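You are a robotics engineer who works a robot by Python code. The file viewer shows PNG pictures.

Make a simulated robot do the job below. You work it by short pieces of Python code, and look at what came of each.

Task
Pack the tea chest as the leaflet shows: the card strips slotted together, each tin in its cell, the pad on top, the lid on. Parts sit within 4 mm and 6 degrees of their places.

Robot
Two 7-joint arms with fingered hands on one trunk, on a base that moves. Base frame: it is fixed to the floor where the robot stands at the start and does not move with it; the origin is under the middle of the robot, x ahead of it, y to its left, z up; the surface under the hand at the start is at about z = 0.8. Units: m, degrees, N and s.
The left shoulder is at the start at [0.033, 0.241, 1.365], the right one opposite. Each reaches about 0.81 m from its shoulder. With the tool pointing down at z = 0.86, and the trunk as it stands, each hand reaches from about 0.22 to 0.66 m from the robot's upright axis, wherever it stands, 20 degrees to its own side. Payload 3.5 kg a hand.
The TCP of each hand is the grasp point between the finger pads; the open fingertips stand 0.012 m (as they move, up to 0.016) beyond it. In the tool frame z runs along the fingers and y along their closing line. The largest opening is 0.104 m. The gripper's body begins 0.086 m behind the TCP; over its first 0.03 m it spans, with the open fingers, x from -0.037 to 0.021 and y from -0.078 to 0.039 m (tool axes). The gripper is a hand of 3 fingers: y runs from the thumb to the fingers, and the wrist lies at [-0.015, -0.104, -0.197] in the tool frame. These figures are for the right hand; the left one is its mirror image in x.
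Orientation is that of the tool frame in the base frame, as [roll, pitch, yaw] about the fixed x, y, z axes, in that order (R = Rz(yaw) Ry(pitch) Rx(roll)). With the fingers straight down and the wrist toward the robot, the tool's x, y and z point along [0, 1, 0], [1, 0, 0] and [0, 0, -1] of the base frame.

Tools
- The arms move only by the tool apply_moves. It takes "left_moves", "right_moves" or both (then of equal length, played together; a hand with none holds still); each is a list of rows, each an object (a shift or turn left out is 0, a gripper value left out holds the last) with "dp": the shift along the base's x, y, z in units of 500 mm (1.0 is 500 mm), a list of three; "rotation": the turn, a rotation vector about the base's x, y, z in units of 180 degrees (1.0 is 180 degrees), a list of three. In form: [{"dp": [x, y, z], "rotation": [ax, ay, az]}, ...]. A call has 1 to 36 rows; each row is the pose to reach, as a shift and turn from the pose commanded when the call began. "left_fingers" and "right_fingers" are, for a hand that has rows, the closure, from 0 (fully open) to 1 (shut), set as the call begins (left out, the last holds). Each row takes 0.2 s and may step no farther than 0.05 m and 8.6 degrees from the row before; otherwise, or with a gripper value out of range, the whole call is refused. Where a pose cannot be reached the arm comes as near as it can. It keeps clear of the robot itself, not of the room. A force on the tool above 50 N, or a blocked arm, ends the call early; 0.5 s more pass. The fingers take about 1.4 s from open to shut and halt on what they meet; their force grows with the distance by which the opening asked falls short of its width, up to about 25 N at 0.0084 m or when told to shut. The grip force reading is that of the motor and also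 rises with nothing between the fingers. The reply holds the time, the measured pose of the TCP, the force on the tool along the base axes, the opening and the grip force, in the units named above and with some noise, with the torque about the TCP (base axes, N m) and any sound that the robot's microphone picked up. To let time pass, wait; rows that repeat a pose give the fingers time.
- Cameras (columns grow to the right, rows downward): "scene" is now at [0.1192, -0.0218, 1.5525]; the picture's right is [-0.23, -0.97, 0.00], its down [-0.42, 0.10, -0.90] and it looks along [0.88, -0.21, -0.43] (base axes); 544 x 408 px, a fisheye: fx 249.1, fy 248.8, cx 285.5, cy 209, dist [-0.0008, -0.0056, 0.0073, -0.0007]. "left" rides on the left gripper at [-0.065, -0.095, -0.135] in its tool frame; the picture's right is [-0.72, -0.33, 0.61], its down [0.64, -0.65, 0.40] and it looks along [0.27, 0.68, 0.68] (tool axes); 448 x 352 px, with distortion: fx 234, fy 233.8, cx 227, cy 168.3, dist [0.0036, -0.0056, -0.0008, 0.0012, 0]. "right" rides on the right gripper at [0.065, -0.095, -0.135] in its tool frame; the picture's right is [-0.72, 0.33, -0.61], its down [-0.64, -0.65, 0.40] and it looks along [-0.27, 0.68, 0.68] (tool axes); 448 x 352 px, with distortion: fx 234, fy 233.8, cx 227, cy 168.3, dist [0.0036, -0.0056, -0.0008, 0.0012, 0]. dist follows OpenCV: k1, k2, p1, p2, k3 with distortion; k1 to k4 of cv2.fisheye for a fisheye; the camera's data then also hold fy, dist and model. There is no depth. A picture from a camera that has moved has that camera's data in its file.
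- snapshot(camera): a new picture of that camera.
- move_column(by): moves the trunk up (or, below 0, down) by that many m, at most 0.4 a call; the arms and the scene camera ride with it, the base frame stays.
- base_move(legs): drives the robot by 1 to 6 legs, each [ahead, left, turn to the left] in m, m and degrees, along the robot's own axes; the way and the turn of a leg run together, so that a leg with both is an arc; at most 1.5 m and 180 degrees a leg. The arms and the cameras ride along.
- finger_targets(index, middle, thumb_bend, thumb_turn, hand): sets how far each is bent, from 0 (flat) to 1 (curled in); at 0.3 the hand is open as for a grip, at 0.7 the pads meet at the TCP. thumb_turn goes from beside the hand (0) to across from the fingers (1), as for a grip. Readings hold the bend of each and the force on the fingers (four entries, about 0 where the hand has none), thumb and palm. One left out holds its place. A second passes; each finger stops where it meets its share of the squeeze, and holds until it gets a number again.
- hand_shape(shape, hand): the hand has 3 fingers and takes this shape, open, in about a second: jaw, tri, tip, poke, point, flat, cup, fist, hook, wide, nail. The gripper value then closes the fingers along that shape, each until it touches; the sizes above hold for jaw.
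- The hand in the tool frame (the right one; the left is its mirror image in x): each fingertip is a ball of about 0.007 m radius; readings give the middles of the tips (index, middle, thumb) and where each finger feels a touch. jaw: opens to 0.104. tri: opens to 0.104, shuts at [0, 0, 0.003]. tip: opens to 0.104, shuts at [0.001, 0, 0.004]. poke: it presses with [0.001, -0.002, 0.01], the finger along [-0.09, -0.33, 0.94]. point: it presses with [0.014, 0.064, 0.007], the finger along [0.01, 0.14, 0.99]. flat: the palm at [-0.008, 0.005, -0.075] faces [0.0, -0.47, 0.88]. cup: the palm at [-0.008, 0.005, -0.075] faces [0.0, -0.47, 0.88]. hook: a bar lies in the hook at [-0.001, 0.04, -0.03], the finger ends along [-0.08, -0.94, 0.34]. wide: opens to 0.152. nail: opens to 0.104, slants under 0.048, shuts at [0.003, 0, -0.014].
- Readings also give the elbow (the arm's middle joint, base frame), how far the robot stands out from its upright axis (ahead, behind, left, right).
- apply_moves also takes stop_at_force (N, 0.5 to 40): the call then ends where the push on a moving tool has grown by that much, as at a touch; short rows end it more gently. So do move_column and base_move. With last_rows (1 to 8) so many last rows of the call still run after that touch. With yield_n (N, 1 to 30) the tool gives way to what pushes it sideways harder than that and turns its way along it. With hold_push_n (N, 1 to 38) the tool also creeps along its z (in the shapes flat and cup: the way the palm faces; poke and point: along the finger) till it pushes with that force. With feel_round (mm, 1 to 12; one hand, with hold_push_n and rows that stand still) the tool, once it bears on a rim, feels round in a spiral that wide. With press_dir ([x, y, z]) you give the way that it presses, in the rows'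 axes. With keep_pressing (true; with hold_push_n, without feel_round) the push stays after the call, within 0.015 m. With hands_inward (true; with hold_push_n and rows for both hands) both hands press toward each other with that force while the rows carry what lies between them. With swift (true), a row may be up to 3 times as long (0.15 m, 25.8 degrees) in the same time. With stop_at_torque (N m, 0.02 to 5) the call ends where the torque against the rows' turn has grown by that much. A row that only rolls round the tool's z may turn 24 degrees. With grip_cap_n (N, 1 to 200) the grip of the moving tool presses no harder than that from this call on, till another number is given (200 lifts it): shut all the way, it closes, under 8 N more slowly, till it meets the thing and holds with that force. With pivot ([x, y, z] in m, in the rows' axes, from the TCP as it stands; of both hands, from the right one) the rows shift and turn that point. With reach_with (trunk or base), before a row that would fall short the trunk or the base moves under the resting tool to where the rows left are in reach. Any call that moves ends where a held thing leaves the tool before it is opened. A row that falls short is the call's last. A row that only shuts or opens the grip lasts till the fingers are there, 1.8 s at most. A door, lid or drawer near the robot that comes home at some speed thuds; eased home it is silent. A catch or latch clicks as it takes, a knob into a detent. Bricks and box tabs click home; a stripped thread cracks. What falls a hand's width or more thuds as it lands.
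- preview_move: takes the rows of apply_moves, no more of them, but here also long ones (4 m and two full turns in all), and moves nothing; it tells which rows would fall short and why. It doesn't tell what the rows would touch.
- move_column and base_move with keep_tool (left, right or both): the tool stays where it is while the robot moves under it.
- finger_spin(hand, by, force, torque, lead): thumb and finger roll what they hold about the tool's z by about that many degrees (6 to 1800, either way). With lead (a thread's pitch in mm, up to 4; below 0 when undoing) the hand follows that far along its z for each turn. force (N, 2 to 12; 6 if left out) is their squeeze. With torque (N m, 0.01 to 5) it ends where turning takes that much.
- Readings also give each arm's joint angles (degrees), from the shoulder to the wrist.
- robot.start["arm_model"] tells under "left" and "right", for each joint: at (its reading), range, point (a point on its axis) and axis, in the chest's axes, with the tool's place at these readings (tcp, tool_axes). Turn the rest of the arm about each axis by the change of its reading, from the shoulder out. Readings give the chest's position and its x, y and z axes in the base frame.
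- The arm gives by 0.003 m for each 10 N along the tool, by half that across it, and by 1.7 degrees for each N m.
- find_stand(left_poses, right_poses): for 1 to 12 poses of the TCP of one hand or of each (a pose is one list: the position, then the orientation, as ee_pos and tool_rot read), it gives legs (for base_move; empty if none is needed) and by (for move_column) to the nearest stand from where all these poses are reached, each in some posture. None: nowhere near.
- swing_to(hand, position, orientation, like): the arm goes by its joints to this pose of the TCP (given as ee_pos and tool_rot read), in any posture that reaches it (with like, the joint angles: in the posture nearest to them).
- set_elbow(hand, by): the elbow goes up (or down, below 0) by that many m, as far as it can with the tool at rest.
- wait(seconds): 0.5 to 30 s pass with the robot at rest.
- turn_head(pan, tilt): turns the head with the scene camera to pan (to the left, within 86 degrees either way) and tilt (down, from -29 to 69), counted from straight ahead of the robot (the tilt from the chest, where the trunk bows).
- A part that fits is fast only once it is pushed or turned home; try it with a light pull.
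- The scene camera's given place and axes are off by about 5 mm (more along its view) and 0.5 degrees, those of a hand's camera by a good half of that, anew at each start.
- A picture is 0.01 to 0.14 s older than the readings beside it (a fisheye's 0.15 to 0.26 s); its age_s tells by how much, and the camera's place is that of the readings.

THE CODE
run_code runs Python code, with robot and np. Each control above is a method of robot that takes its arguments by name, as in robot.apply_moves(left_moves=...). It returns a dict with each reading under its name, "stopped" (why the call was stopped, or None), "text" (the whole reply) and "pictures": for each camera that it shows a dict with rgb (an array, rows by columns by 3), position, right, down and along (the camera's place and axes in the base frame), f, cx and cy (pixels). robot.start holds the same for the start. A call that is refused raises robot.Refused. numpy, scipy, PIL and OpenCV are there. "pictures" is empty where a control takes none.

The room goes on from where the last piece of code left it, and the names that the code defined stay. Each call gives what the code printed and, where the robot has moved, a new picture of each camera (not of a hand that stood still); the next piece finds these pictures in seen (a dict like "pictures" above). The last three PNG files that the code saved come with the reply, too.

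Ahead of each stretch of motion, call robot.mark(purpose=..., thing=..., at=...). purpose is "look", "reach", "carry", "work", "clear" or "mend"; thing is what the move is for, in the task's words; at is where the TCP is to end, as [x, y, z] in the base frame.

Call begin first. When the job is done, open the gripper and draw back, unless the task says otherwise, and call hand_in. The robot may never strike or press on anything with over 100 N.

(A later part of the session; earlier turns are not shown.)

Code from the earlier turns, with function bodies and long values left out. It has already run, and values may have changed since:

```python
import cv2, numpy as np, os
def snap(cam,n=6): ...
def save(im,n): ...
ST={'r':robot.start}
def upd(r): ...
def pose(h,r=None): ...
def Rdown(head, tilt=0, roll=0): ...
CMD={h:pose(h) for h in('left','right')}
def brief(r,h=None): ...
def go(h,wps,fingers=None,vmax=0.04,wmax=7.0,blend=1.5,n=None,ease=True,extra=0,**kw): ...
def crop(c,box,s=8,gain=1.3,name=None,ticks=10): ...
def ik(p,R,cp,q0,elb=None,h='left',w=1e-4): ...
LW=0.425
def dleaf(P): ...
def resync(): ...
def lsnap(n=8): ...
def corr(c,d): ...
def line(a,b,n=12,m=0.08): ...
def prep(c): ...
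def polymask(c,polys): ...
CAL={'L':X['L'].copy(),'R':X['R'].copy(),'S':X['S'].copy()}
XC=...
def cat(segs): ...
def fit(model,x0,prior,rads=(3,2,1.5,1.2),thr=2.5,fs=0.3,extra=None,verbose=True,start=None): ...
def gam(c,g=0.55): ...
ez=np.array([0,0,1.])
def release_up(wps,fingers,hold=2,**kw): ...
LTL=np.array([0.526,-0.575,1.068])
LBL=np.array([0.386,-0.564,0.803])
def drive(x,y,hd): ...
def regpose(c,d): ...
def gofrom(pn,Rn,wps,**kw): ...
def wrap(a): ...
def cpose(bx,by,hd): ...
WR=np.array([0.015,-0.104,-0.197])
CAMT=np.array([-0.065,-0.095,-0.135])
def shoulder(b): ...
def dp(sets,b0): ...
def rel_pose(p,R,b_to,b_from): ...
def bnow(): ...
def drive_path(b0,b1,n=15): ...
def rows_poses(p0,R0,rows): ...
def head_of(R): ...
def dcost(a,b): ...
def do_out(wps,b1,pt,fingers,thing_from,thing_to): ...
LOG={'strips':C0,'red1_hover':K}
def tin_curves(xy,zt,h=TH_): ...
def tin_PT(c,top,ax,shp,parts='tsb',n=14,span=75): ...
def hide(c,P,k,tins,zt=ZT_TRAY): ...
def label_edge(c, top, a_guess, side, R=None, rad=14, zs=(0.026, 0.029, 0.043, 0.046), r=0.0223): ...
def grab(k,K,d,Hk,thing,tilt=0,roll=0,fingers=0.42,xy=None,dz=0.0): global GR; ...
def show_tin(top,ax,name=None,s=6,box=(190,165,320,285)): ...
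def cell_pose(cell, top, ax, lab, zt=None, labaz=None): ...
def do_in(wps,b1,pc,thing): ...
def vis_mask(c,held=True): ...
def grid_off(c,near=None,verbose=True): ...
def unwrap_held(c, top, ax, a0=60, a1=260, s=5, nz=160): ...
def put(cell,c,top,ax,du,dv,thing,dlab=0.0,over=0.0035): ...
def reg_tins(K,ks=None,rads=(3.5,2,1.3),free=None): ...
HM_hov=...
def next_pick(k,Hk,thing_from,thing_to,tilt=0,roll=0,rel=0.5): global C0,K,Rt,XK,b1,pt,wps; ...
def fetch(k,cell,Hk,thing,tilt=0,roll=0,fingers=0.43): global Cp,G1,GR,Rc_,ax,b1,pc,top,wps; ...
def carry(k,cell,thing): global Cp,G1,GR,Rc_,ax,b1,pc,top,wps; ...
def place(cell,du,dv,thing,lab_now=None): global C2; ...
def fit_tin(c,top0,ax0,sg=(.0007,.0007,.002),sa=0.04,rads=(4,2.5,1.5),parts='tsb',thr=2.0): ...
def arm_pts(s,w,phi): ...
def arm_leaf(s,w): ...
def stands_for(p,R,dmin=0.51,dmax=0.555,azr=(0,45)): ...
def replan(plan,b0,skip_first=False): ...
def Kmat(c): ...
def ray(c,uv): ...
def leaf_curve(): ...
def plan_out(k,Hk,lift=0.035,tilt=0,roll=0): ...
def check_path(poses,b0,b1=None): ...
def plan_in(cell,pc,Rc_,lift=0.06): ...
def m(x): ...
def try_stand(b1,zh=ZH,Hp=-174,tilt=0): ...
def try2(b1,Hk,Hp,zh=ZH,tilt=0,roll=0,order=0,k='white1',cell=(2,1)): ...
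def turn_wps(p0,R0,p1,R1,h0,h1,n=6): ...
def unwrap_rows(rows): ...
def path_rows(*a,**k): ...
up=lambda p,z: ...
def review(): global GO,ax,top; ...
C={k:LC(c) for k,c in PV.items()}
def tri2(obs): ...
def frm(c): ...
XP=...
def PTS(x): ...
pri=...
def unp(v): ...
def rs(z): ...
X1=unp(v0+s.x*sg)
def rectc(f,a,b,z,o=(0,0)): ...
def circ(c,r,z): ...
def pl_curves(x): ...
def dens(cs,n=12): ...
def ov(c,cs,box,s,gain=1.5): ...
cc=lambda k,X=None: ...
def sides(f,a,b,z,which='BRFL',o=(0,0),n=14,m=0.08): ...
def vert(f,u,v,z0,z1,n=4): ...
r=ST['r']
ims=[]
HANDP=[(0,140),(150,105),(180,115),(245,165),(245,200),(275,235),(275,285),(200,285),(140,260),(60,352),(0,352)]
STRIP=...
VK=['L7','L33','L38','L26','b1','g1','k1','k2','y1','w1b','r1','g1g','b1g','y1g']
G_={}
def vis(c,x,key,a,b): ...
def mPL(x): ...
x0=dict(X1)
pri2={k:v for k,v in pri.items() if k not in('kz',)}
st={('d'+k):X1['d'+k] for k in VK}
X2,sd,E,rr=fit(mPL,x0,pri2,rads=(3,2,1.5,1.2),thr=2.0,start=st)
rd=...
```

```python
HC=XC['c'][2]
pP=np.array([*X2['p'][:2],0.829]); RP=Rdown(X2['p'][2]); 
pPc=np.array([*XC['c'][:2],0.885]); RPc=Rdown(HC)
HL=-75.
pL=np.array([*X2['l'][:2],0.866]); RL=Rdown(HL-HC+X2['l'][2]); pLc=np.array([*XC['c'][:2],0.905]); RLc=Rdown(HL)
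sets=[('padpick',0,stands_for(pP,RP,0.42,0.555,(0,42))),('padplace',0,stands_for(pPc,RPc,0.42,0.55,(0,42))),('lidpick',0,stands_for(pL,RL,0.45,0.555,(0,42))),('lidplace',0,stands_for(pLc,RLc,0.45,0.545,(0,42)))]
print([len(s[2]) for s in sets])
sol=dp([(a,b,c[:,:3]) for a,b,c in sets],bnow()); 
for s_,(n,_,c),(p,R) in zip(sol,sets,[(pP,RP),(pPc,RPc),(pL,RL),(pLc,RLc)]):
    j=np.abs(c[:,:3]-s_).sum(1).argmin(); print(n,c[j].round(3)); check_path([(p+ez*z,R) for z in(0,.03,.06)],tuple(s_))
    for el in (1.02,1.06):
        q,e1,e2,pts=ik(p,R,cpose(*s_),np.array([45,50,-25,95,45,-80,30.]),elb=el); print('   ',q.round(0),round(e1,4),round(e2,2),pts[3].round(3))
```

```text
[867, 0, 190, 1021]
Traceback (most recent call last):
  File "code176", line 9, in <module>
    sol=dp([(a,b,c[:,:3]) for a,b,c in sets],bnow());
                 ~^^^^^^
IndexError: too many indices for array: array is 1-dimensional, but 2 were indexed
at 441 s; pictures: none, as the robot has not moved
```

```python
def scan(p,R,zs=(0,.03,.06)):
    w=p+R.apply(WR); out=[]
    for by in np.arange(-0.62,0.13,0.02):
        for hd in np.arange(-90,1,5):
            b=(0.14+0.085*by,by,hd); s=shoulder(b); d=np.linalg.norm(w-s); az=wrap(np.degrees(np.arctan2(*(w-s)[1::-1]))-hd)
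            if 0.36<=d<=0.56 and -10<=az<=48: out.append((*b,d,az,min(arm_leaf(s,w+ez*z) for z in zs)))
    return np.array(out)
for roll,tilt in[(0,0),(0,-8),(-10,0),(10,0)]:
    R=Rdown(HC,tilt,roll); o=scan(pPc,R); j=np.argsort(-o[:,5])[:3]; w=pPc+R.apply(WR); print(roll,tilt,w.round(3),dleaf(w).round(3),dleaf(pPc+R.apply(CAMT)).round(3)); print(o[j].round(3))
R=Rdown(HC); o=scan(pPc,R); print(o[(o[:,5]>o[:,5].max()-0.004)].round(3))
print(LTL,LBL,LW)
```

```text
0 0 [ 0.62  -0.641  1.082] [0.1] [0.088]
[[  0.121  -0.22  -80.      0.473  22.451   0.077]
 [  0.12   -0.24  -75.      0.475  17.332   0.077]
 [  0.12   -0.24  -80.      0.458  24.008   0.077]]
0 -8 [ 0.645 -0.655  1.095] [0.127] [0.099]
[[  0.12   -0.24  -80.      0.481  25.588   0.092]
 [  0.118  -0.26  -75.      0.482  20.461   0.092]
 [  0.118  -0.26  -80.      0.466  27.217   0.091]]
-10 0 [ 0.636 -0.611  1.076] [0.113] [0.093]
[[  0.121  -0.22  -80.      0.459  26.256   0.097]
 [  0.12   -0.24  -75.      0.461  21.12    0.097]
 [  0.12   -0.24  -80.      0.445  28.002   0.097]]
10 0 [ 0.603 -0.672  1.082] [0.086] [0.086]
[[  0.115  -0.3   -80.      0.428  24.997   0.061]
 [  0.113  -0.32  -75.      0.429  19.854   0.061]
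 [  0.113  -0.32  -80.      0.413  26.832   0.061]]
[[  0.108  -0.38  -75.      0.376  30.846   0.073]
 [  0.108  -0.38  -70.      0.391  23.495   0.074]
 [  0.108  -0.38  -65.      0.408  16.552   0.074]
 [  0.108  -0.38  -60.      0.426   9.999   0.073]
 [  0.109  -0.36  -80.      0.374  36.053   0.073]
 [  0.109  -0.36  -75.      0.388  28.481   0.074]
 [  0.109  -0.36  -70.      0.404  21.307   0.075]
 [  0.109  -0.36  -65.      0.422  14.524   0.075]
 [  0.109  -0.36  -60.      0.441   8.113   0.074]
 [  0.111  -0.34  -80.      0.387  33.673   0.074]
 [  0.111  -0.34  -75.      0.402  26.278   0.075]
 [  0.111  -0.34  -70.      0.418  19.268   0.076]
 [  0.111  -0.34  -65.      0.436  12.633   0.075]
 [  0.111  -0.34  -60.      0.455   6.352   0.074]
 [  0.113  -0.32  -85.      0.387  39.051   0.074]
 [  0.113  -0.32  -80.      0.4    31.455   0.075]
 [  0.113  -0.32  -75.      0.415  24.227   0.076]
 [  0.113  -0.32  -70.      0.432  17.368   0.076]
 [  0.113  -0.32  -65.      0.451  10.868   0.076]
 [  0.113  -0.32  -60.      0.47    4.706   0.074]
 [  0.115  -0.3   -85.      0.4    36.82    0.075]
 [  0.115  -0.3   -80.      0.414  29.39    0.076]
 [  0.115  -0.3   -75.      0.43   22.316   0.077]
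 [  0.115  -0.3   -70.      0.447  15.598   0.076]
 [  0.115  -0.3   -65.      0.466   9.222   0.076]
 [  0.115  -0.3   -60.      0.485   3.166   0.074]
 [  0.116  -0.28  -90.      0.402  42.35    0.074]
 [  0.116  -0.28  -85.      0.414  34.742   0.076]
 [  0.116  -0.28  -80.      0.428  27.467   0.077]
 [  0.116  -0.28  -75.      0.444  20.537   0.077]
 [  0.116  -0.28  -70.      0.462  13.948   0.077]
 [  0.116  -0.28  -65.      0.481   7.684   0.076]
 [  0.116  -0.28  -60.      0.501   1.726   0.074]
 [  0.118  -0.26  -90.      0.415  40.262   0.075]
 [  0.118  -0.26  -85.      0.428  32.807   0.076]
 [  0.118  -0.26  -80.      0.443  25.676   0.077]
 [  0.118  -0.26  -75.      0.459  18.879   0.077]
 [  0.118  -0.26  -70.      0.478  12.407   0.077]
 [  0.118  -0.26  -65.      0.497   6.247   0.075]
 [  0.12   -0.24  -90.      0.429  38.315   0.075]
 [  0.12   -0.24  -85.      0.443  31.003   0.077]
 [  0.12   -0.24  -80.      0.458  24.008   0.077]
 [  0.12   -0.24  -75.      0.475  17.332   0.077]
 [  0.12   -0.24  -70.      0.493  10.969   0.076]
 [  0.12   -0.24  -65.      0.513   4.902   0.074]
 [  0.121  -0.22  -90.      0.444  36.499   0.076]
 [  0.121  -0.22  -85.      0.458  29.322   0.077]
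 [  0.121  -0.22  -80.      0.473  22.451   0.077]
 [  0.121  -0.22  -75.      0.491  15.888   0.077]
 [  0.121  -0.22  -70.      0.509   9.624   0.075]
 [  0.123  -0.2   -90.      0.459  34.805   0.076]
 [  0.123  -0.2   -85.      0.473  27.754   0.077]
 [  0.123  -0.2   -80.      0.489  20.998   0.077]
 [  0.123  -0.2   -75.      0.507  14.538   0.076]
 [  0.123  -0.2   -70.      0.526   8.364   0.074]
 [  0.125  -0.18  -90.      0.474  33.224   0.076]
 [  0.125  -0.18  -85.      0.489  26.29    0.077]
 [  0.125  -0.18  -80.      0.505  19.641   0.076]
 [  0.125  -0.18  -75.      0.523  13.275   0.074]
 [  0.126  -0.16  -90.      0.49   31.747   0.076]
 [  0.126  -0.16  -85.      0.505  24.921   0.076]
 [  0.126  -0.16  -80.      0.522  18.37    0.074]
 [  0.128  -0.14  -90.      0.506  30.366   0.075]
 [  0.128  -0.14  -85.      0.521  23.641   0.074]
 [  0.13   -0.12  -90.      0.522  29.073   0.073]]
[ 0.526 -0.575  1.068] [ 0.386 -0.564  0.803] 0.425
at 441 s; pictures: none, as the robot has not moved
```

```python
o=scan(pPc,RPc); o=o[(o[:,5]>0.0755)&(o[:,3]>0.43)&(o[:,4]>5)&(o[:,4]<42)]
sets[1]=('padplace',0,o)
sol=dp([(a,b,c[:,:3]) for a,b,c in sets],bnow()); 
for s_,(n,_,c),(p,R) in zip(sol,sets,[(pP,RP),(pPc,RPc),(pL,RL),(pLc,RLc)]):
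    j=np.abs(c[:,:3]-s_).sum(1).argmin(); print(n,c[j].round(3)); check_path([(p+ez*z,R) for z in(0,.03,.06)],tuple(s_))
    for el in (1.0,1.03,1.06):
        q,e1,e2,pts=ik(p,R,cpose(*s_),np.array([45,50,-25,95,45,-80,30.]),elb=el); w=p+R.apply(WR); print('   ',q.round(0),round(e1,4),round(e2,2),pts[3].round(3),'forearm to leaflet',dleaf(np.linspace(pts[3],w,20)).min().round(3))
for k in LOG:
    if k.endswith('_placed'):
        c=LOG[k]; rd=c['rd'] if isinstance(c,dict) and 'rd' in c else None
        if rd: 
            p,R=pose('left',rd); w=p+R.apply(WR); print(k,rd['robot x, y, heading'],rd['left_joint angles'],rd['left_elbow'],dleaf(np.linspace(rd['left_elbow'],w,20)).min().round(3))
```

```text
padpick [  0.082  -0.21  -27.5     0.42    8.478]
{'cam': 0.355, 'wrist': 0.429, 'arm': 0.429, 'tcp': 0.472, 'wall': 0.333, 'elbow': 0.382, 'reach': 0.163}
    [ 42.  44. -40.  99.  23. -79.  58.] 0.0 0.0 [0.478 0.077 0.999] forearm to leaflet 0.431
    [ 50.  49. -52.  99.  27. -76.  65.] 0.0 0.0 [0.494 0.087 1.028] forearm to leaflet 0.431
    [ 59.  53. -65.  99.  31. -72.  72.] 0.0 0.0 [0.507 0.092 1.056] forearm to leaflet 0.431
padplace [  0.116  -0.28  -65.      0.481   7.684   0.076]
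{'cam': 0.075, 'wrist': 0.1, 'arm': 0.076, 'tcp': 0.223, 'wall': 0.316, 'elbow': 0.737, 'reach': 0.102}
    [ 53.  28. -26.  80.  12. -88.  50.] 0.0 0.0 [ 0.573 -0.377  1.001] forearm to leaflet 0.081
    [ 59.  36. -40.  80.  21. -86.  59.] 0.0 0.0 [ 0.599 -0.367  1.029] forearm to leaflet 0.088
    [ 65.  41. -54.  80.  30. -82.  66.] 0.0 0.0 [ 0.617 -0.362  1.058] forearm to leaflet 0.094
lidpick [  0.119  -0.25  -42.5     0.544  41.814]
{'cam': 0.482, 'wrist': 0.562, 'arm': 0.483, 'tcp': 0.55, 'wall': 0.141, 'elbow': 0.483, 'reach': 0.039}
    [ 50.  37.  18.  53.  39. -78. -43.] 0.0 0.01 [ 0.592 -0.1    1.019] forearm to leaflet 0.481
    [ 48.  46.   1.  53.  56. -71. -37.] 0.0 0.0 [ 0.596 -0.066  1.033] forearm to leaflet 0.512
    [ 50.  55. -20.  53.  72. -62. -32.] 0.0 0.0 [ 0.601 -0.04   1.059] forearm to leaflet 0.532
lidplace [  0.117  -0.27  -52.5     0.544   1.507]
{'cam': 0.094, 'wrist': 0.17, 'arm': 0.135, 'tcp': 0.214, 'wall': 0.316, 'elbow': 0.675, 'reach': 0.039}
    [ 65.   5.  -6.  54.  21. -75. -20.] 0.0 0.01 [ 0.531 -0.38   1.035] forearm to leaflet 0.119
    [ 66.   9. -17.  54.  29. -73. -15.] 0.0 0.0 [ 0.548 -0.368  1.04 ] forearm to leaflet 0.128
    [ 71.  18. -38.  54.  46. -66.  -6.] 0.0 0.0 [ 0.577 -0.348  1.06 ] forearm to leaflet 0.142
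green2_placed [0.0876, -0.3027, -62.9] [60.3, 30.0, -30.2, 60.8, 15.1, -74.7, 45.8] [0.5677, -0.3961, 1.0315] 0.108
white2_placed [0.1056, -0.3894, -52.9] [60.4, 26.4, -29.3, 60.8, 47.7, -66.0, -13.9] [0.5831, -0.4162, 1.0269] 0.132
blue1_placed [0.0874, -0.3545, -62.6] [60.8, 25.7, -29.5, 59.8, 23.8, -67.3, 24.1] [0.5502, -0.4598, 1.0278] 0.07
yellow1_placed [0.1131, -0.3208, -60.3] [55.3, 39.6, -18.4, 57.3, 73.8, -83.5, -63.1] [0.6132, -0.3397, 1.0336] 0.223
black1_placed [0.0956, -0.2888, -55.6] [60.6, 24.9, -26.1, 58.7, 46.2, -67.2, -17.8] [0.5626, -0.3424, 1.0261] 0.153
red2_placed [0.1029, -0.424, -65.5] [65.1, 44.6, -38.5, 46.5, 91.5, -101.7, -104.4] [0.618, -0.4906, 1.0691] 0.125
yellow2_placed [0.0918, -0.3179, -67.6] [57.1, 41.8, -37.7, 72.1, 54.0, -61.3, 0.3] [0.5891, -0.4019, 1.0366] 0.105
blue2_placed [0.0936, -0.2497, -52.8] [62.9, 29.9, -36.8, 60.0, 68.3, -68.2, -36.8] [0.5834, -0.2628, 1.0378] 0.205
white1_placed [0.1017, -0.3487, -68.1] [65.5, 50.6, -48.5, 52.5, 101.0, -100.9, -107.5] [0.6225, -0.4189, 1.0798] 0.166
green1_placed [0.1245, -0.1673, -70.1] [68.3, 32.7, -49.6, 58.6, 54.7, -60.0, 3.1] [0.5945, -0.3327, 1.0567] 0.106
black2_placed [0.1002, -0.2475, -65.0] [65.2, 30.2, -43.2, 57.5, 63.2, -59.1, -0.9] [0.5697, -0.371, 1.0494] 0.101
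at 441 s; pictures: none, as the robot has not moved
```

```python
b0=bnow(); bA=(0.108,-0.25,-38.)
p,R=CMD['left']; ZP=0.945
ph=np.r_[pP[:2],ZP]; pr,Rr=rel_pose(ph,RP,bA,b0); print(pr.round(3),head_of(Rr))
p1=p+ez*0.04; p2=p+np.array([0.006,0.004,0.07])
pv=np.array([0.70,-0.66,0.96]); Rv=Rdown(-63,0,-8)
wps=[(p1,R),(p2,R),(pv,Rv),(pr,Rr)]
rows=path_rows(p,R,wps,vmax=0.03,wmax=7.5,blend=1.2); P=rows_poses(p,R,rows); print(len(rows))
check_path(P[3:],b0,bA); print([round(float(dleaf(a+b.apply(CAMT))[0]),3) for a,b in P]); print(np.array([a for a,b in P]).round(3))
print(robot.preview_move(left_moves=path_rows(p,R,wps+[rel_pose(pP,RP,bA,b0)],vmax=0.045,wmax=8.3,ease=False))['text'][:400])
w=pP+RP.apply(WR); s=shoulder(bA); print(np.linalg.norm(w-s), np.degrees(np.arctan2(*(w-s)[1::-1]))-bA[2])
for el in (1.0,1.03,1.06): print(ik(pP,RP,cpose(*bA),np.array([45,50,-25,95,45,-80,30.]),elb=el)[0].round(0))
print(np.array([rel_pose(pr,Rr,b0,b)[0] for b in drive_path(b0,bA,6)]).round(3))
```

```text
[ 0.686 -0.469  0.945] -31.63472560145865
15
base margin to bench 0.041  {'cam': 0.06, 'wrist': 0.154, 'arm': 0.114, 'tcp': 0.168, 'wall': 0.325, 'elbow': 0.381, 'reach': 0.067}
[0.059, 0.049, 0.05, 0.06, 0.071, 0.082, 0.092, 0.09, 0.082, 0.079, 0.081, 0.088, 0.098, 0.107, 0.111]
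[[ 0.616 -0.751  0.879]
 [ 0.617 -0.751  0.902]
 [ 0.622 -0.747  0.928]
 [ 0.636 -0.731  0.941]
 [ 0.655 -0.71   0.947]
 [ 0.674 -0.689  0.952]
 [ 0.692 -0.667  0.958]
 [ 0.698 -0.641  0.958]
 [ 0.697 -0.612  0.956]
 [ 0.695 -0.583  0.954]
 [ 0.693 -0.555  0.952]
 [ 0.69  -0.526  0.949]
 [ 0.688 -0.497  0.947]
 [ 0.687 -0.478  0.946]
 [ 0.686 -0.469  0.945]]
every row is in reach
left fingertips at the last pose, as now bent (base frame): [[0.705, -0.487, 0.824], [0.714, -0.473, 0.824], [0.662, -0.455, 0.825]]
0.3535225046815352 28.486695178805284
[  5.  55.  -4. 117.  24. -79.  58.]
[  7.  62. -11. 117.  26. -75.  66.]
[ 11.  69. -19. 117.  28. -72.  72.]
[[ 0.686 -0.469  0.945]
 [ 0.706 -0.414  0.945]
 [ 0.721 -0.357  0.945]
 [ 0.73  -0.299  0.945]
 [ 0.733 -0.24   0.945]
 [ 0.731 -0.182  0.945]]
at 441 s; pictures: scene
```

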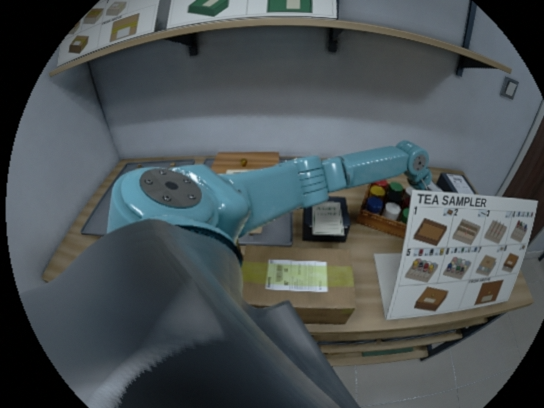

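```python
bA=(0.088,-0.235,-35.)
pr,Rr=rel_pose(ph,RP,bA,b0); print(pr.round(3),head_of(Rr))
wps=[(p1,R),(p2,R),(pv,Rv),(pr,Rr)]
rows=path_rows(p,R,wps,vmax=0.03,wmax=7.5,blend=1.2); P=rows_poses(p,R,rows); o=check_path(P[3:],b0,bA)
t=robot.preview_move(left_moves=path_rows(p,R,wps+[rel_pose(pP,RP,bA,b0)],vmax=0.045,wmax=8.3,ease=False))['text']; print(t[:60])
assert t.startswith('every') and o['cam']>0.05
robot.mark(purpose='clear',thing='black tin',at=pr.tolist())
r=release_up(wps,0.52,vmax=0.03,wmax=7.5,blend=1.2); brief(r,'left')
assert not r['stopped']
LOG['pad_before']=prep(lsnap()); S45=snap('scene',12)
robot.mark(purpose='reach',thing='pad',at=ph.tolist())
r=drive(*bA); brief(r,'left')
LOG['pad_hover']=prep(lsnap())
save(crop(LOG['pad_before'],(0,0,448,352),2,1.3,ticks=50),'a.png'); save(crop(S45,(330,140,480,260),8,1.3),'b.png'); save(crop(LOG['pad_hover'],(0,0,448,352),3,1.3,ticks=50),'c.png')
```

```text
[ 0.684 -0.523  0.945] -34.634725601458655
base margin to bench 0.049  {'cam': 0.06, 'wrist': 0.154, 'arm': 0.115, 'tcp': 0.168, 'wall': 0.319, 'elbow': 0.382, 'reach': 0.068}
every row is in reach
left fingertips at the last pose, as n
left p [0.6834, -0.5223, 0.9435] rot [179.9, -0.2, 55.2] F [0.5, -0.6, 0.0] T [-0.02, 0.02, -0.02] w 0.0493 gf 0.0 elb [0.6422, -0.1762, 1.0993] q [46.2, 70.6, -36.1, 117.3, 43.5, -85.1, 66.7]
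t 445.2 base [0.1003, -0.2475, -65.0] chest [0.1222, -0.2982, 1.1807] stopped None
left p [0.7301, -0.1802, 0.9441] rot [179.9, -0.1, 85.3] F [0.0, 0.4, 0.1] T [-0.03, -0.01, -0.01] w 0.0493 gf 0.1 elb [0.5169, 0.0992, 1.098] q [46.2, 70.6, -36.0, 117.2, 43.6, -85.0, 66.5]
t 447.2 base [0.0842, -0.2351, -34.8] chest [0.132, -0.2634, 1.1813] stopped None
at 447 s; pictures: scene, right, left, a.png, b.png, c.png
```

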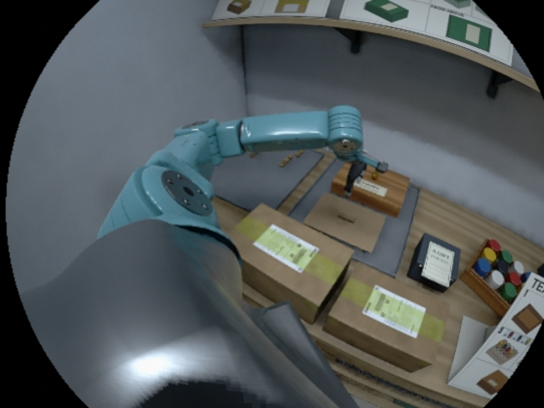

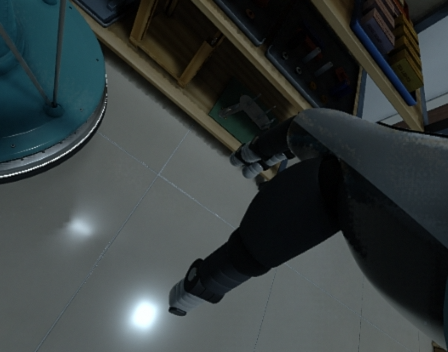

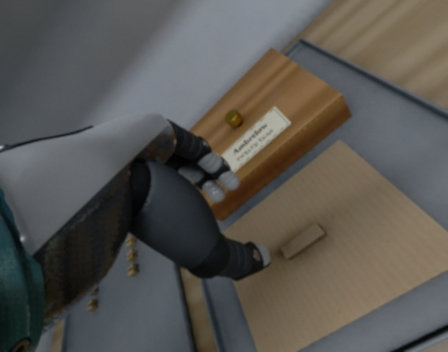

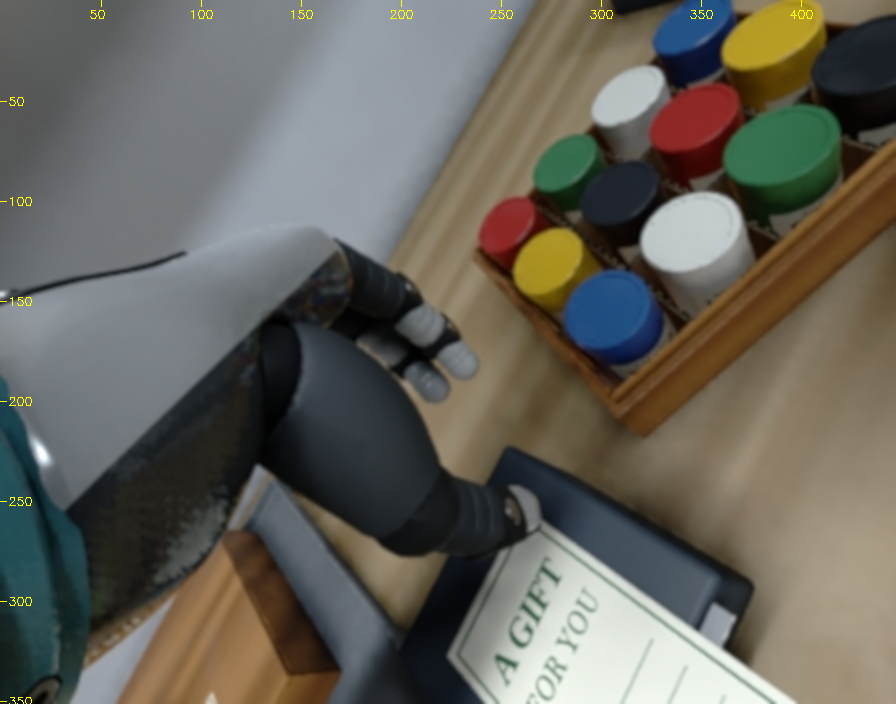

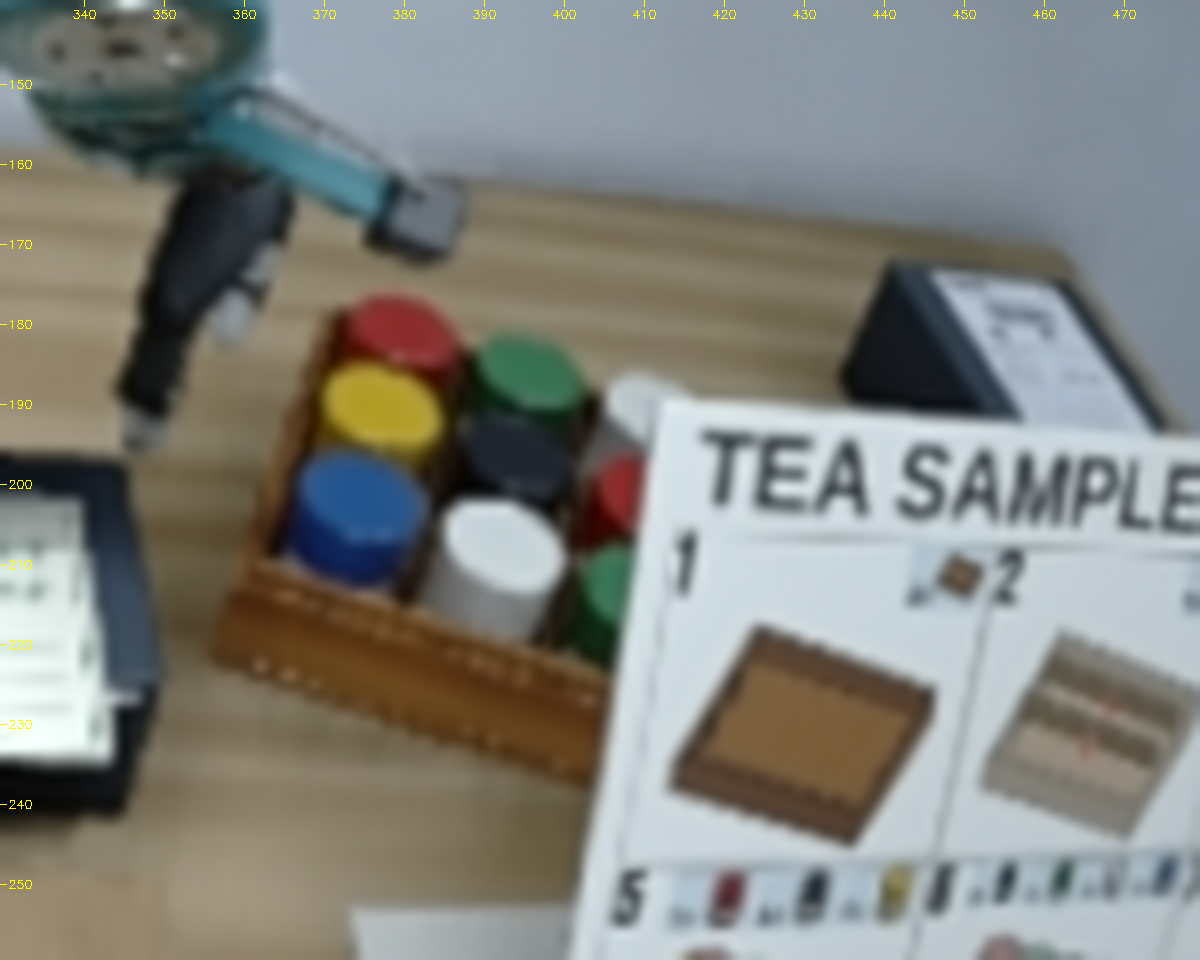

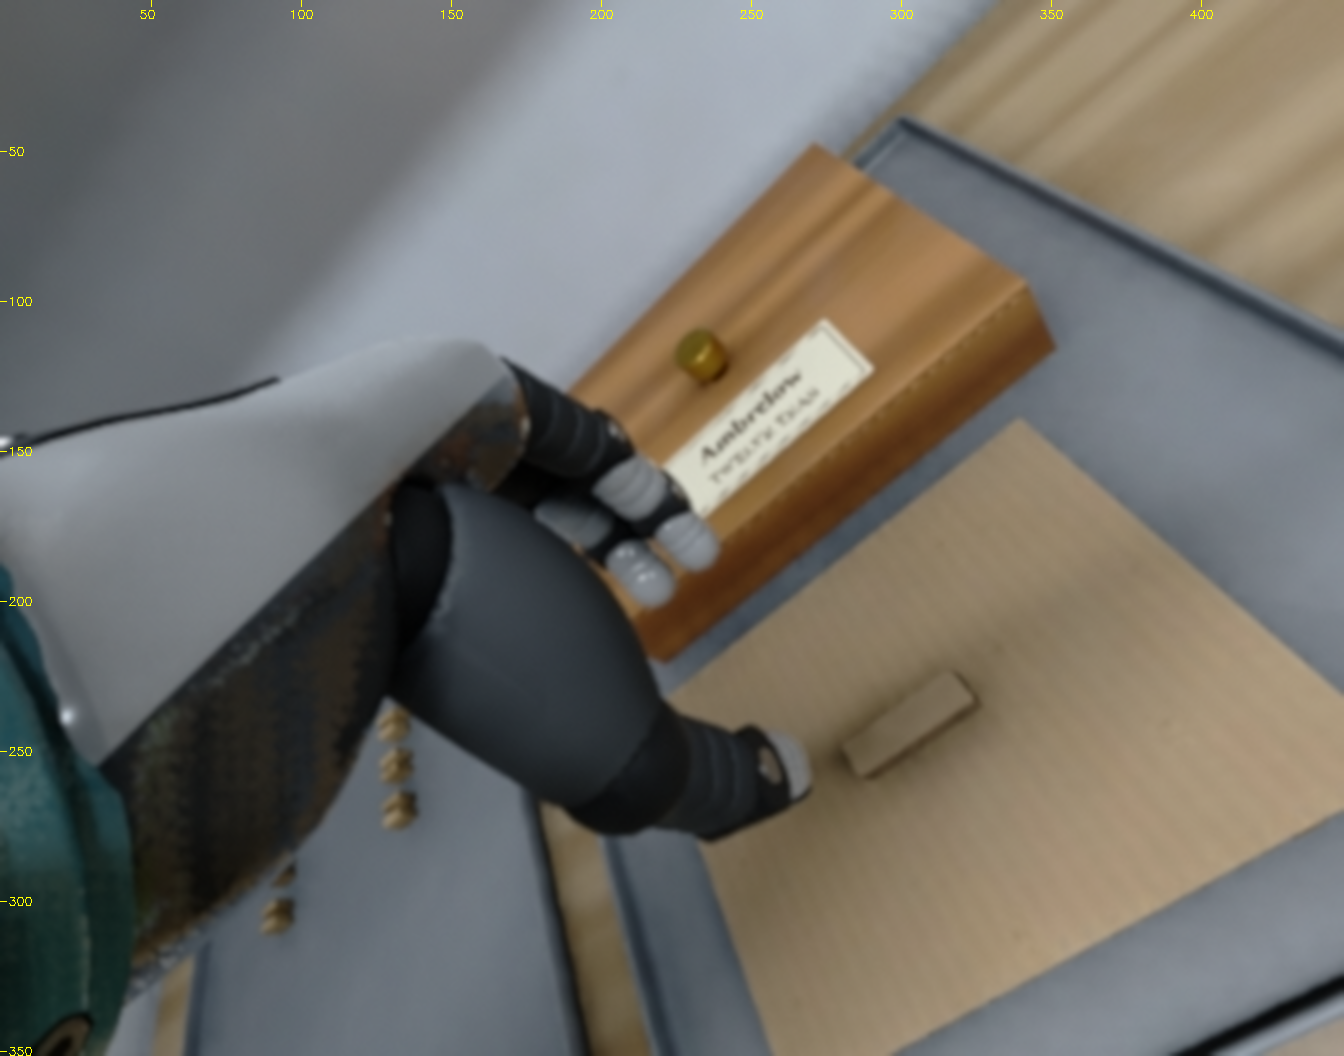

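```python
c=LOG['pad_hover']; C['ph']=corr(c,CAL['L']); g=gam(C['ph'],0.8); polymask(g,[HANDP]); G_['ph']=g
if 'ph' not in VK: VK.append('ph')
def mPL(x):
    out=[]; f=frm(x['p']); g=frm(x['l'])
    for k in VK:
        c=corr(G_[k],x['d'+k]); segs=[]; n=30 if k=='ph' else 16
        segs+=sides(f,x['pa'],x['pb'],x['pz'],n=n)
        sv=vis(C[k],X1,'p',.007,.025)
        segs+=sides(f,x['ta'],x['tb'],x['tabz'],[w for w in 'BL' if w in sv or k in('L7','L33','L38','ph')],o=x['to'],n=6,m=.2)
        if k in('L7','ph'): segs+=sides(f,x['ta'],x['tb'],x['tabz'],'FR',o=x['to'],n=6,m=.2)
        segs+=sides(f,x['ta'],x['tb'],x['pz'],[w for w in 'BL' if w in sv and k not in('L7','L33','L26')],o=x['to'],n=4,m=.25)
        sv=vis(C[k],X1,'l',.089,.117)
        segs+=sides(g,x['la'],x['lb'],x['lz'],[w for w in 'BRFL' if not(w=='F' and 'F' in sv)],n=n)
        segs+=sides(g,x['la'],x['lb'],x['tz'],[w for w in sv if w!='L'],n=n)
        segs+=sides(g,(x['lu'][0]-x['lu'][1])/2,x['lv'],x['lz'],o=(x['lu'].mean(),0),n=8,m=.15)
        if 'L' in sv: segs+=[vert(g,-x['la'],x['lb'],x['tz'],x['lz'])]
        if k=='ph': segs+=[vert(g,-x['la'],-x['lb'],x['tz'],x['lz'],8)]
        out.append((c,*cat(segs),1.0))
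    return out
x0=dict(X2); x0['to']=np.zeros(2)
for k in VK: x0['d'+k]=np.zeros(6)
pri2['dph']=[.0012]*3+[.003]*3
st={('d'+k):X2['d'+k] for k in VK if 'd'+k in X2}
X3,sd,E,rr=fit(mPL,x0,pri2,rads=(3,2,1.5,1.2),thr=2.0,start=st)
print({k:np.round(X3[k],4).tolist() for k in XP}); print((X3['dph']*1e3).round(1),np.median(np.abs(rr[-1])))
pt_,Rt_=regpose(c,X3['dph']); print(pt_.round(4),Rt_.as_euler('xyz',degrees=True).round(2),pose('left')[0],CMD['left'][0])
save(ov(corr(C['ph'],X3['dph']),pl_curves(X3),(200,30,448,352),4),'a.png'); save(ov(corr(C['ph'],X3['dph']),pl_curves(X3),(265,210,340,275),12,1.8),'b.png')
```

```text
n 1468 med|r| 0.098 cost 290.3
{'p': [0.731, -0.1817, -4.6513], 'pa': 0.0786, 'pb': 0.106, 'pz': 0.8168, 'tz': 0.8042, 'ta': 0.007, 'tb': 0.0248, 'tabz': 0.8276, 'to': [-0.0002, -0.0003], 'l': [0.9207, -0.2187, -4.8845], 'la': 0.0896, 'lb': 0.1177, 'lz': 0.8506, 'kr': 0.009, 'kz': 0.871, 'lu': [-0.0258, -0.0725], 'lv': 0.0558}
[ 0.3 -0.  -0.9 -1.4  1.9  2.8] 0.09696737459521335
[ 0.7308 -0.1793  0.9444] [-179.98   -0.18   85.16] [ 0.7301 -0.1802  0.9441] [ 0.7301 -0.1802  0.9441]
at 447 s; pictures: a.png, b.png
```

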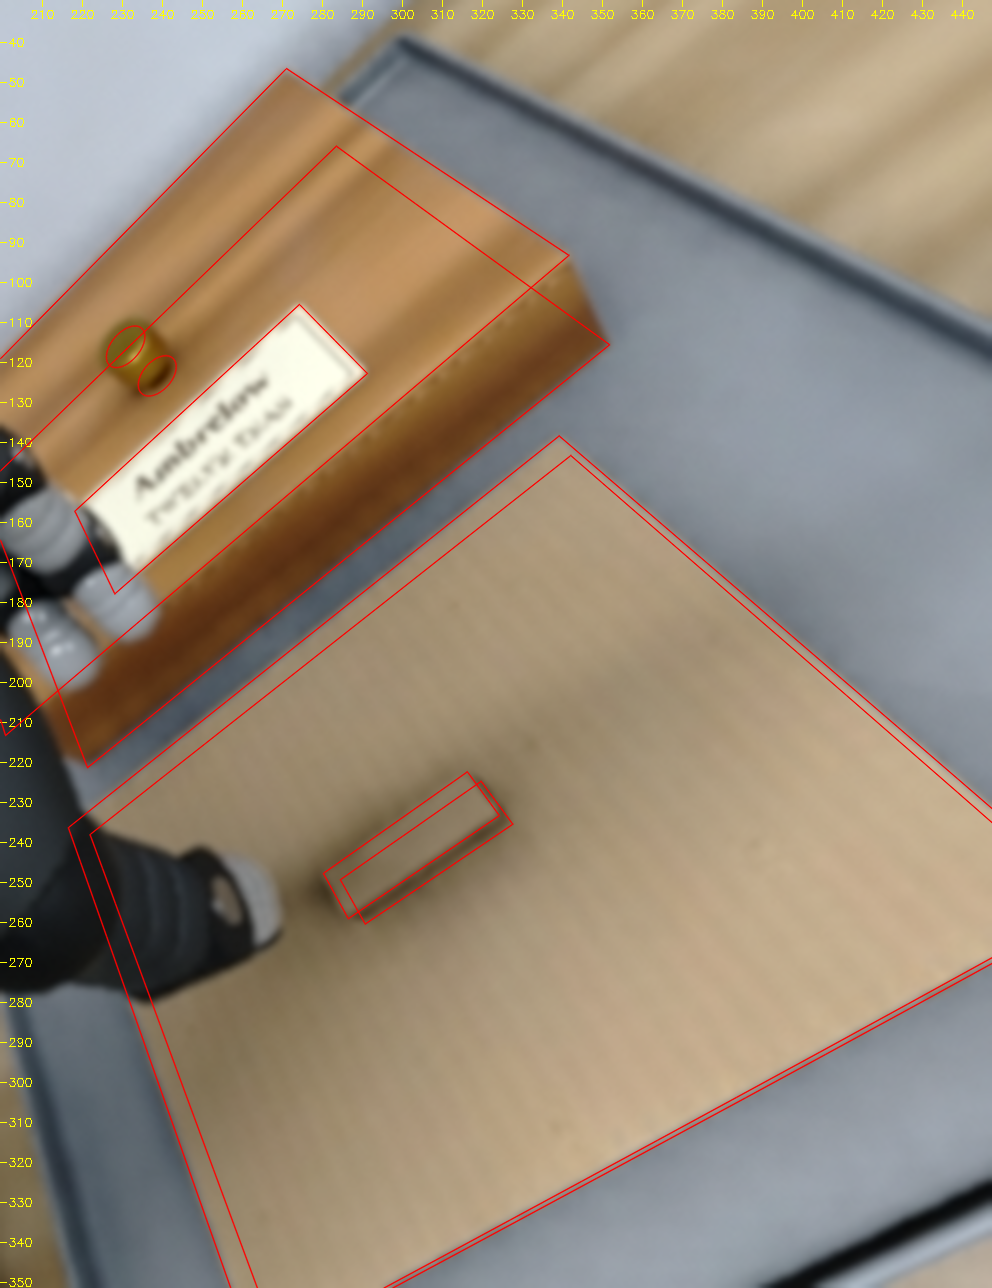

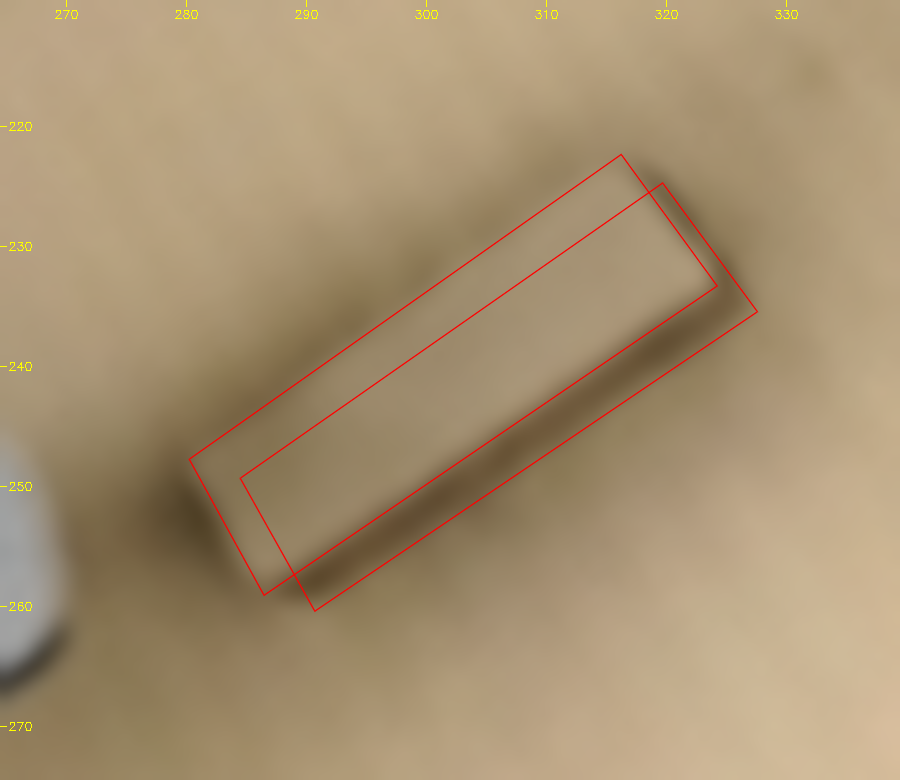

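```python
RP=Rdown(X3['p'][2]); tgt=np.r_[X3['p'][:2],0]-RP.apply([0.001,-0.0005,0]); tgt[2]=0.836
robot.mark(purpose='reach',thing='pad',at=[tgt[0],tgt[1],0.828])
r=gofrom(pt_,Rt_,[(tgt,RP)],fingers=0.76,vmax=0.028,grip_cap_n=10); brief(r,'left'); print(r['left_fingertips'],r['left_finger forces'])
c=LOG['pad_low']=prep(lsnap()); cl=corr(c,CAL['L'])
save(ov(cl,pl_curves(X3),(150,120,330,280),7,1.8),'a.png')
```

```text
left p [0.7306, -0.1818, 0.8345] rot [180.0, -0.1, 85.3] F [0.1, -0.8, 0.2] T [-0.03, 0.02, 0.0] w 0.0238 gf 0.1 elb [0.5037, 0.0934, 1.0602] q [35.3, 65.5, -41.2, 110.0, 30.5, -72.6, 71.4]
t 448.9 base [0.0842, -0.235, -34.8] chest [0.132, -0.2632, 1.1813] stopped None
[[-0.0063, 0.0193, 0.0049], [0.0109, 0.0194, 0.0038], [-0.0003, -0.0199, 0.0032]] [0.0, 0.0, 0.0, 0.0, 0.0, 0.0]
at 449 s; pictures: scene, left, a.png
```

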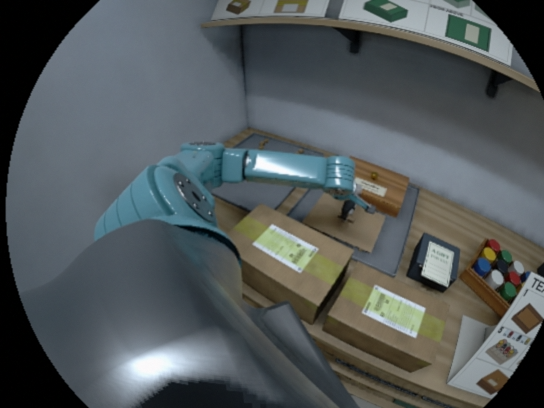

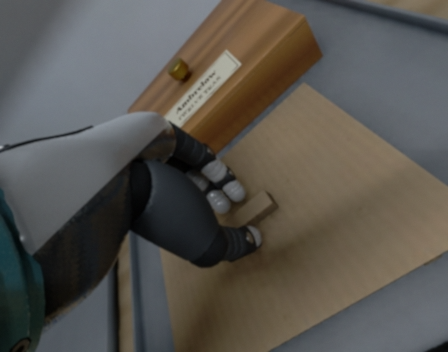

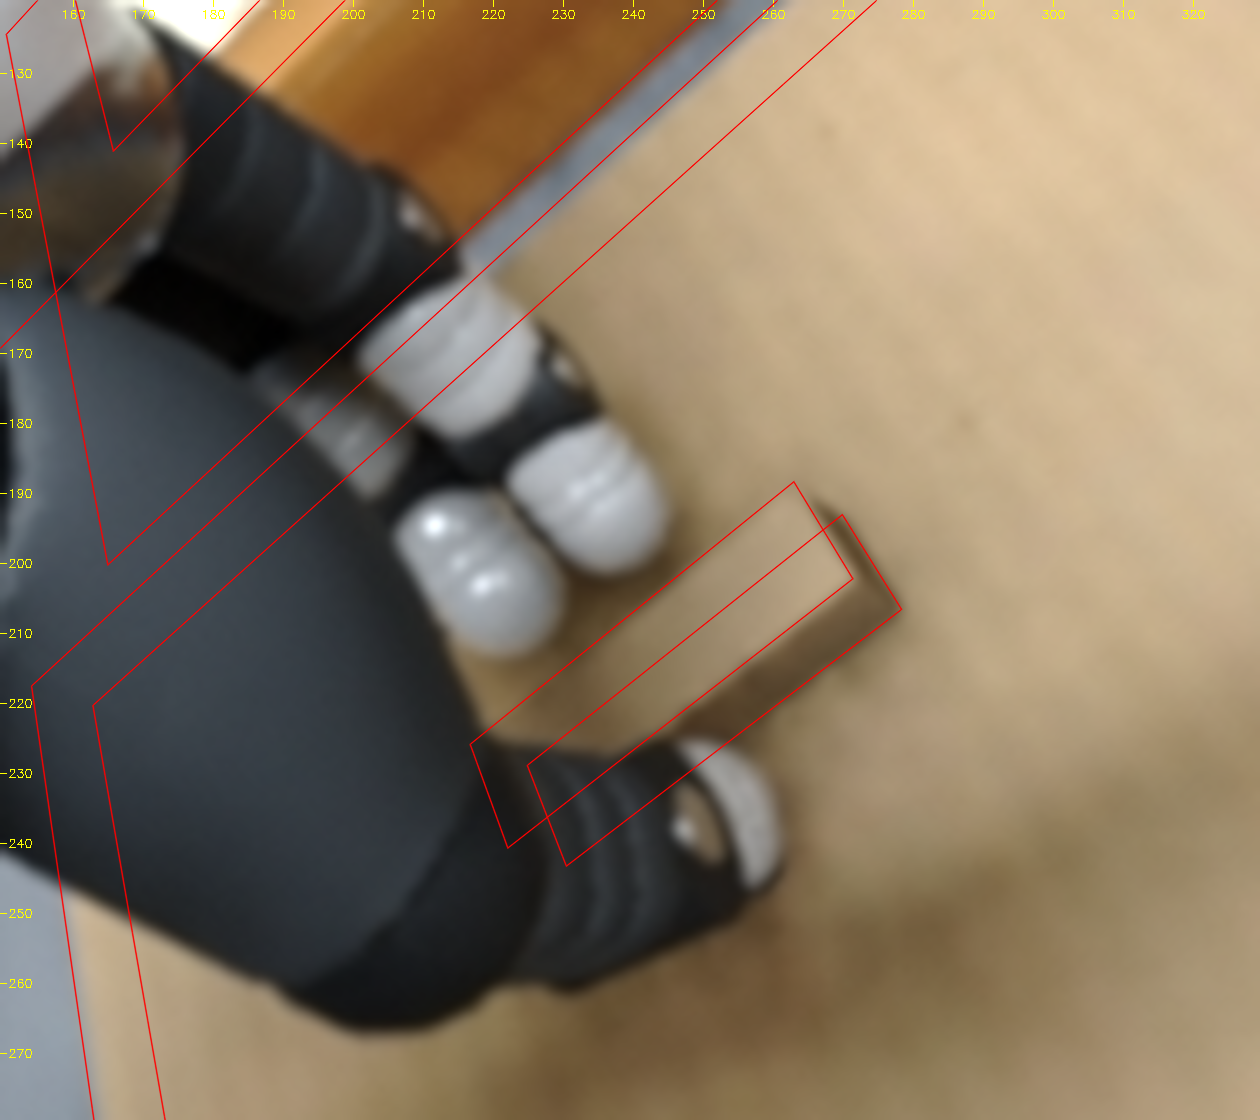

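```python
p,R=CMD['left']; print(p)
r=go('left',[(p-ez*0.011,R)],n=9,ease=False,stop_at_force=1.5); brief(r,'left'); print(r['left_fingertips'],r['left_finger forces'],r['left_touch'])
```

```text
[ 0.7307 -0.1836  0.8357]
NOTE: time_s: 450.7
left_ee_pos: [0.7313, -0.1832, 0.8305]
left_tool_rot: [179.9, -0.1, 85.3]
left_ft_force: [-1.0, 0.5, 0.3]
left_torque: [-0.03, -0.03, 0.0]
left_grip_width: 0.0246
left_finger_force: 0.1
left_shape: jaw
left_bend: [0.6, 0.6, 0.6, 1.0]
left_finger forces: [0.6, 0.0, 0.1, 0.1, 0.0, 0.0]
left_fingertips: [[-0.0063, 0.0193, 0.0049], [0.0109, 0.0194, 0.0038], [0.0001, -0.0208, 0.0032]]
lef
left p [0.7313, -0.1832, 0.8305] rot [179.9, -0.1, 85.3] F [-1.0, 0.5, 0.3] T [-0.03, -0.03, 0.0] w 0.0246 gf 0.1 elb [0.5059, 0.0889, 1.0598] q [35.0, 65.0, -41.4, 109.4, 29.9, -72.0, 71.4]
t 450.7 base [0.0842, -0.235, -34.8] chest [0.1319, -0.2632, 1.1813] stopped stopped in row 7 (left hand): the force on the tool changed by as much as was asked; the commanded pose now lies on the row's line, as far along as the tool got
[[-0.0063, 0.0193, 0.0049], [0.0109, 0.0194, 0.0038], [0.0001, -0.0208, 0.0032]] [0.6, 0.0, 0.1, 0.1, 0.0, 0.0] [[-0.0101, 0.0196, 0.0123], None, None]
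at 451 s; pictures: scene, left
```

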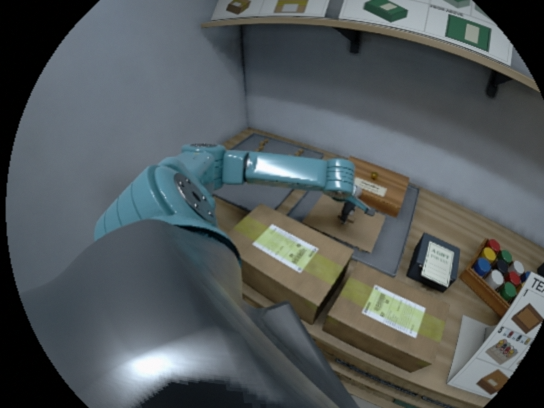

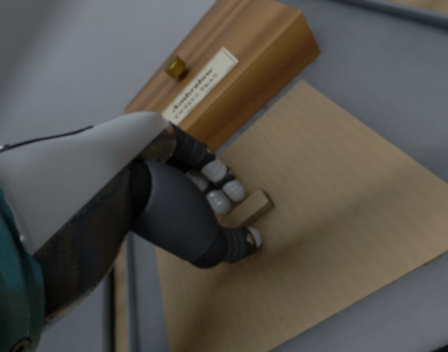

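```python
p,R=CMD['left']
robot.mark(purpose='reach',thing='pad',at=(p-ez*0.001).tolist())
rows=[{'dp':[0,0,-0.0006/0.5]},{'dp':[0,0,-0.001/0.5]},{'dp':[0,0,-0.001/0.5]},{'dp':[0,0,-0.001/0.5]}]
r=upd(robot.apply_moves(left_moves=rows,left_fingers=1.0,grip_cap_n=10)); resync(); brief(r,'left'); print(r['left_fingertips'],r['left_finger forces'],r['left_touch'])
c=LOG['pad_grip']=prep(lsnap()); cl=corr(c,CAL['L'])
save(ov(cl,pl_curves(X3),(150,120,330,280),7,1.8),'a.png')
```

```text
left p [0.7299, -0.1827, 0.8309] rot [180.0, -0.1, 85.3] F [-0.2, 0.2, 2.6] T [0.0, 0.01, -0.05] w 0.0074 gf 9.9 elb [0.5059, 0.0889, 1.0598] q [35.0, 64.9, -41.4, 109.5, 29.9, -72.1, 71.5]
t 452.2 base [0.0842, -0.235, -34.8] chest [0.1317, -0.2632, 1.1813] stopped None
[[-0.0064, 0.009, 0.0035], [0.0106, 0.0096, 0.004], [-0.0003, -0.0149, 0.0024]] [6.3, 3.6, 0.0, 0.1, 11.3, 0.0] [[-0.0058, 0.0049, 0.0045], [0.011, 0.0053, 0.0037], [0.0, -0.011, 0.0042]]
at 452 s; pictures: scene, left, a.png
```

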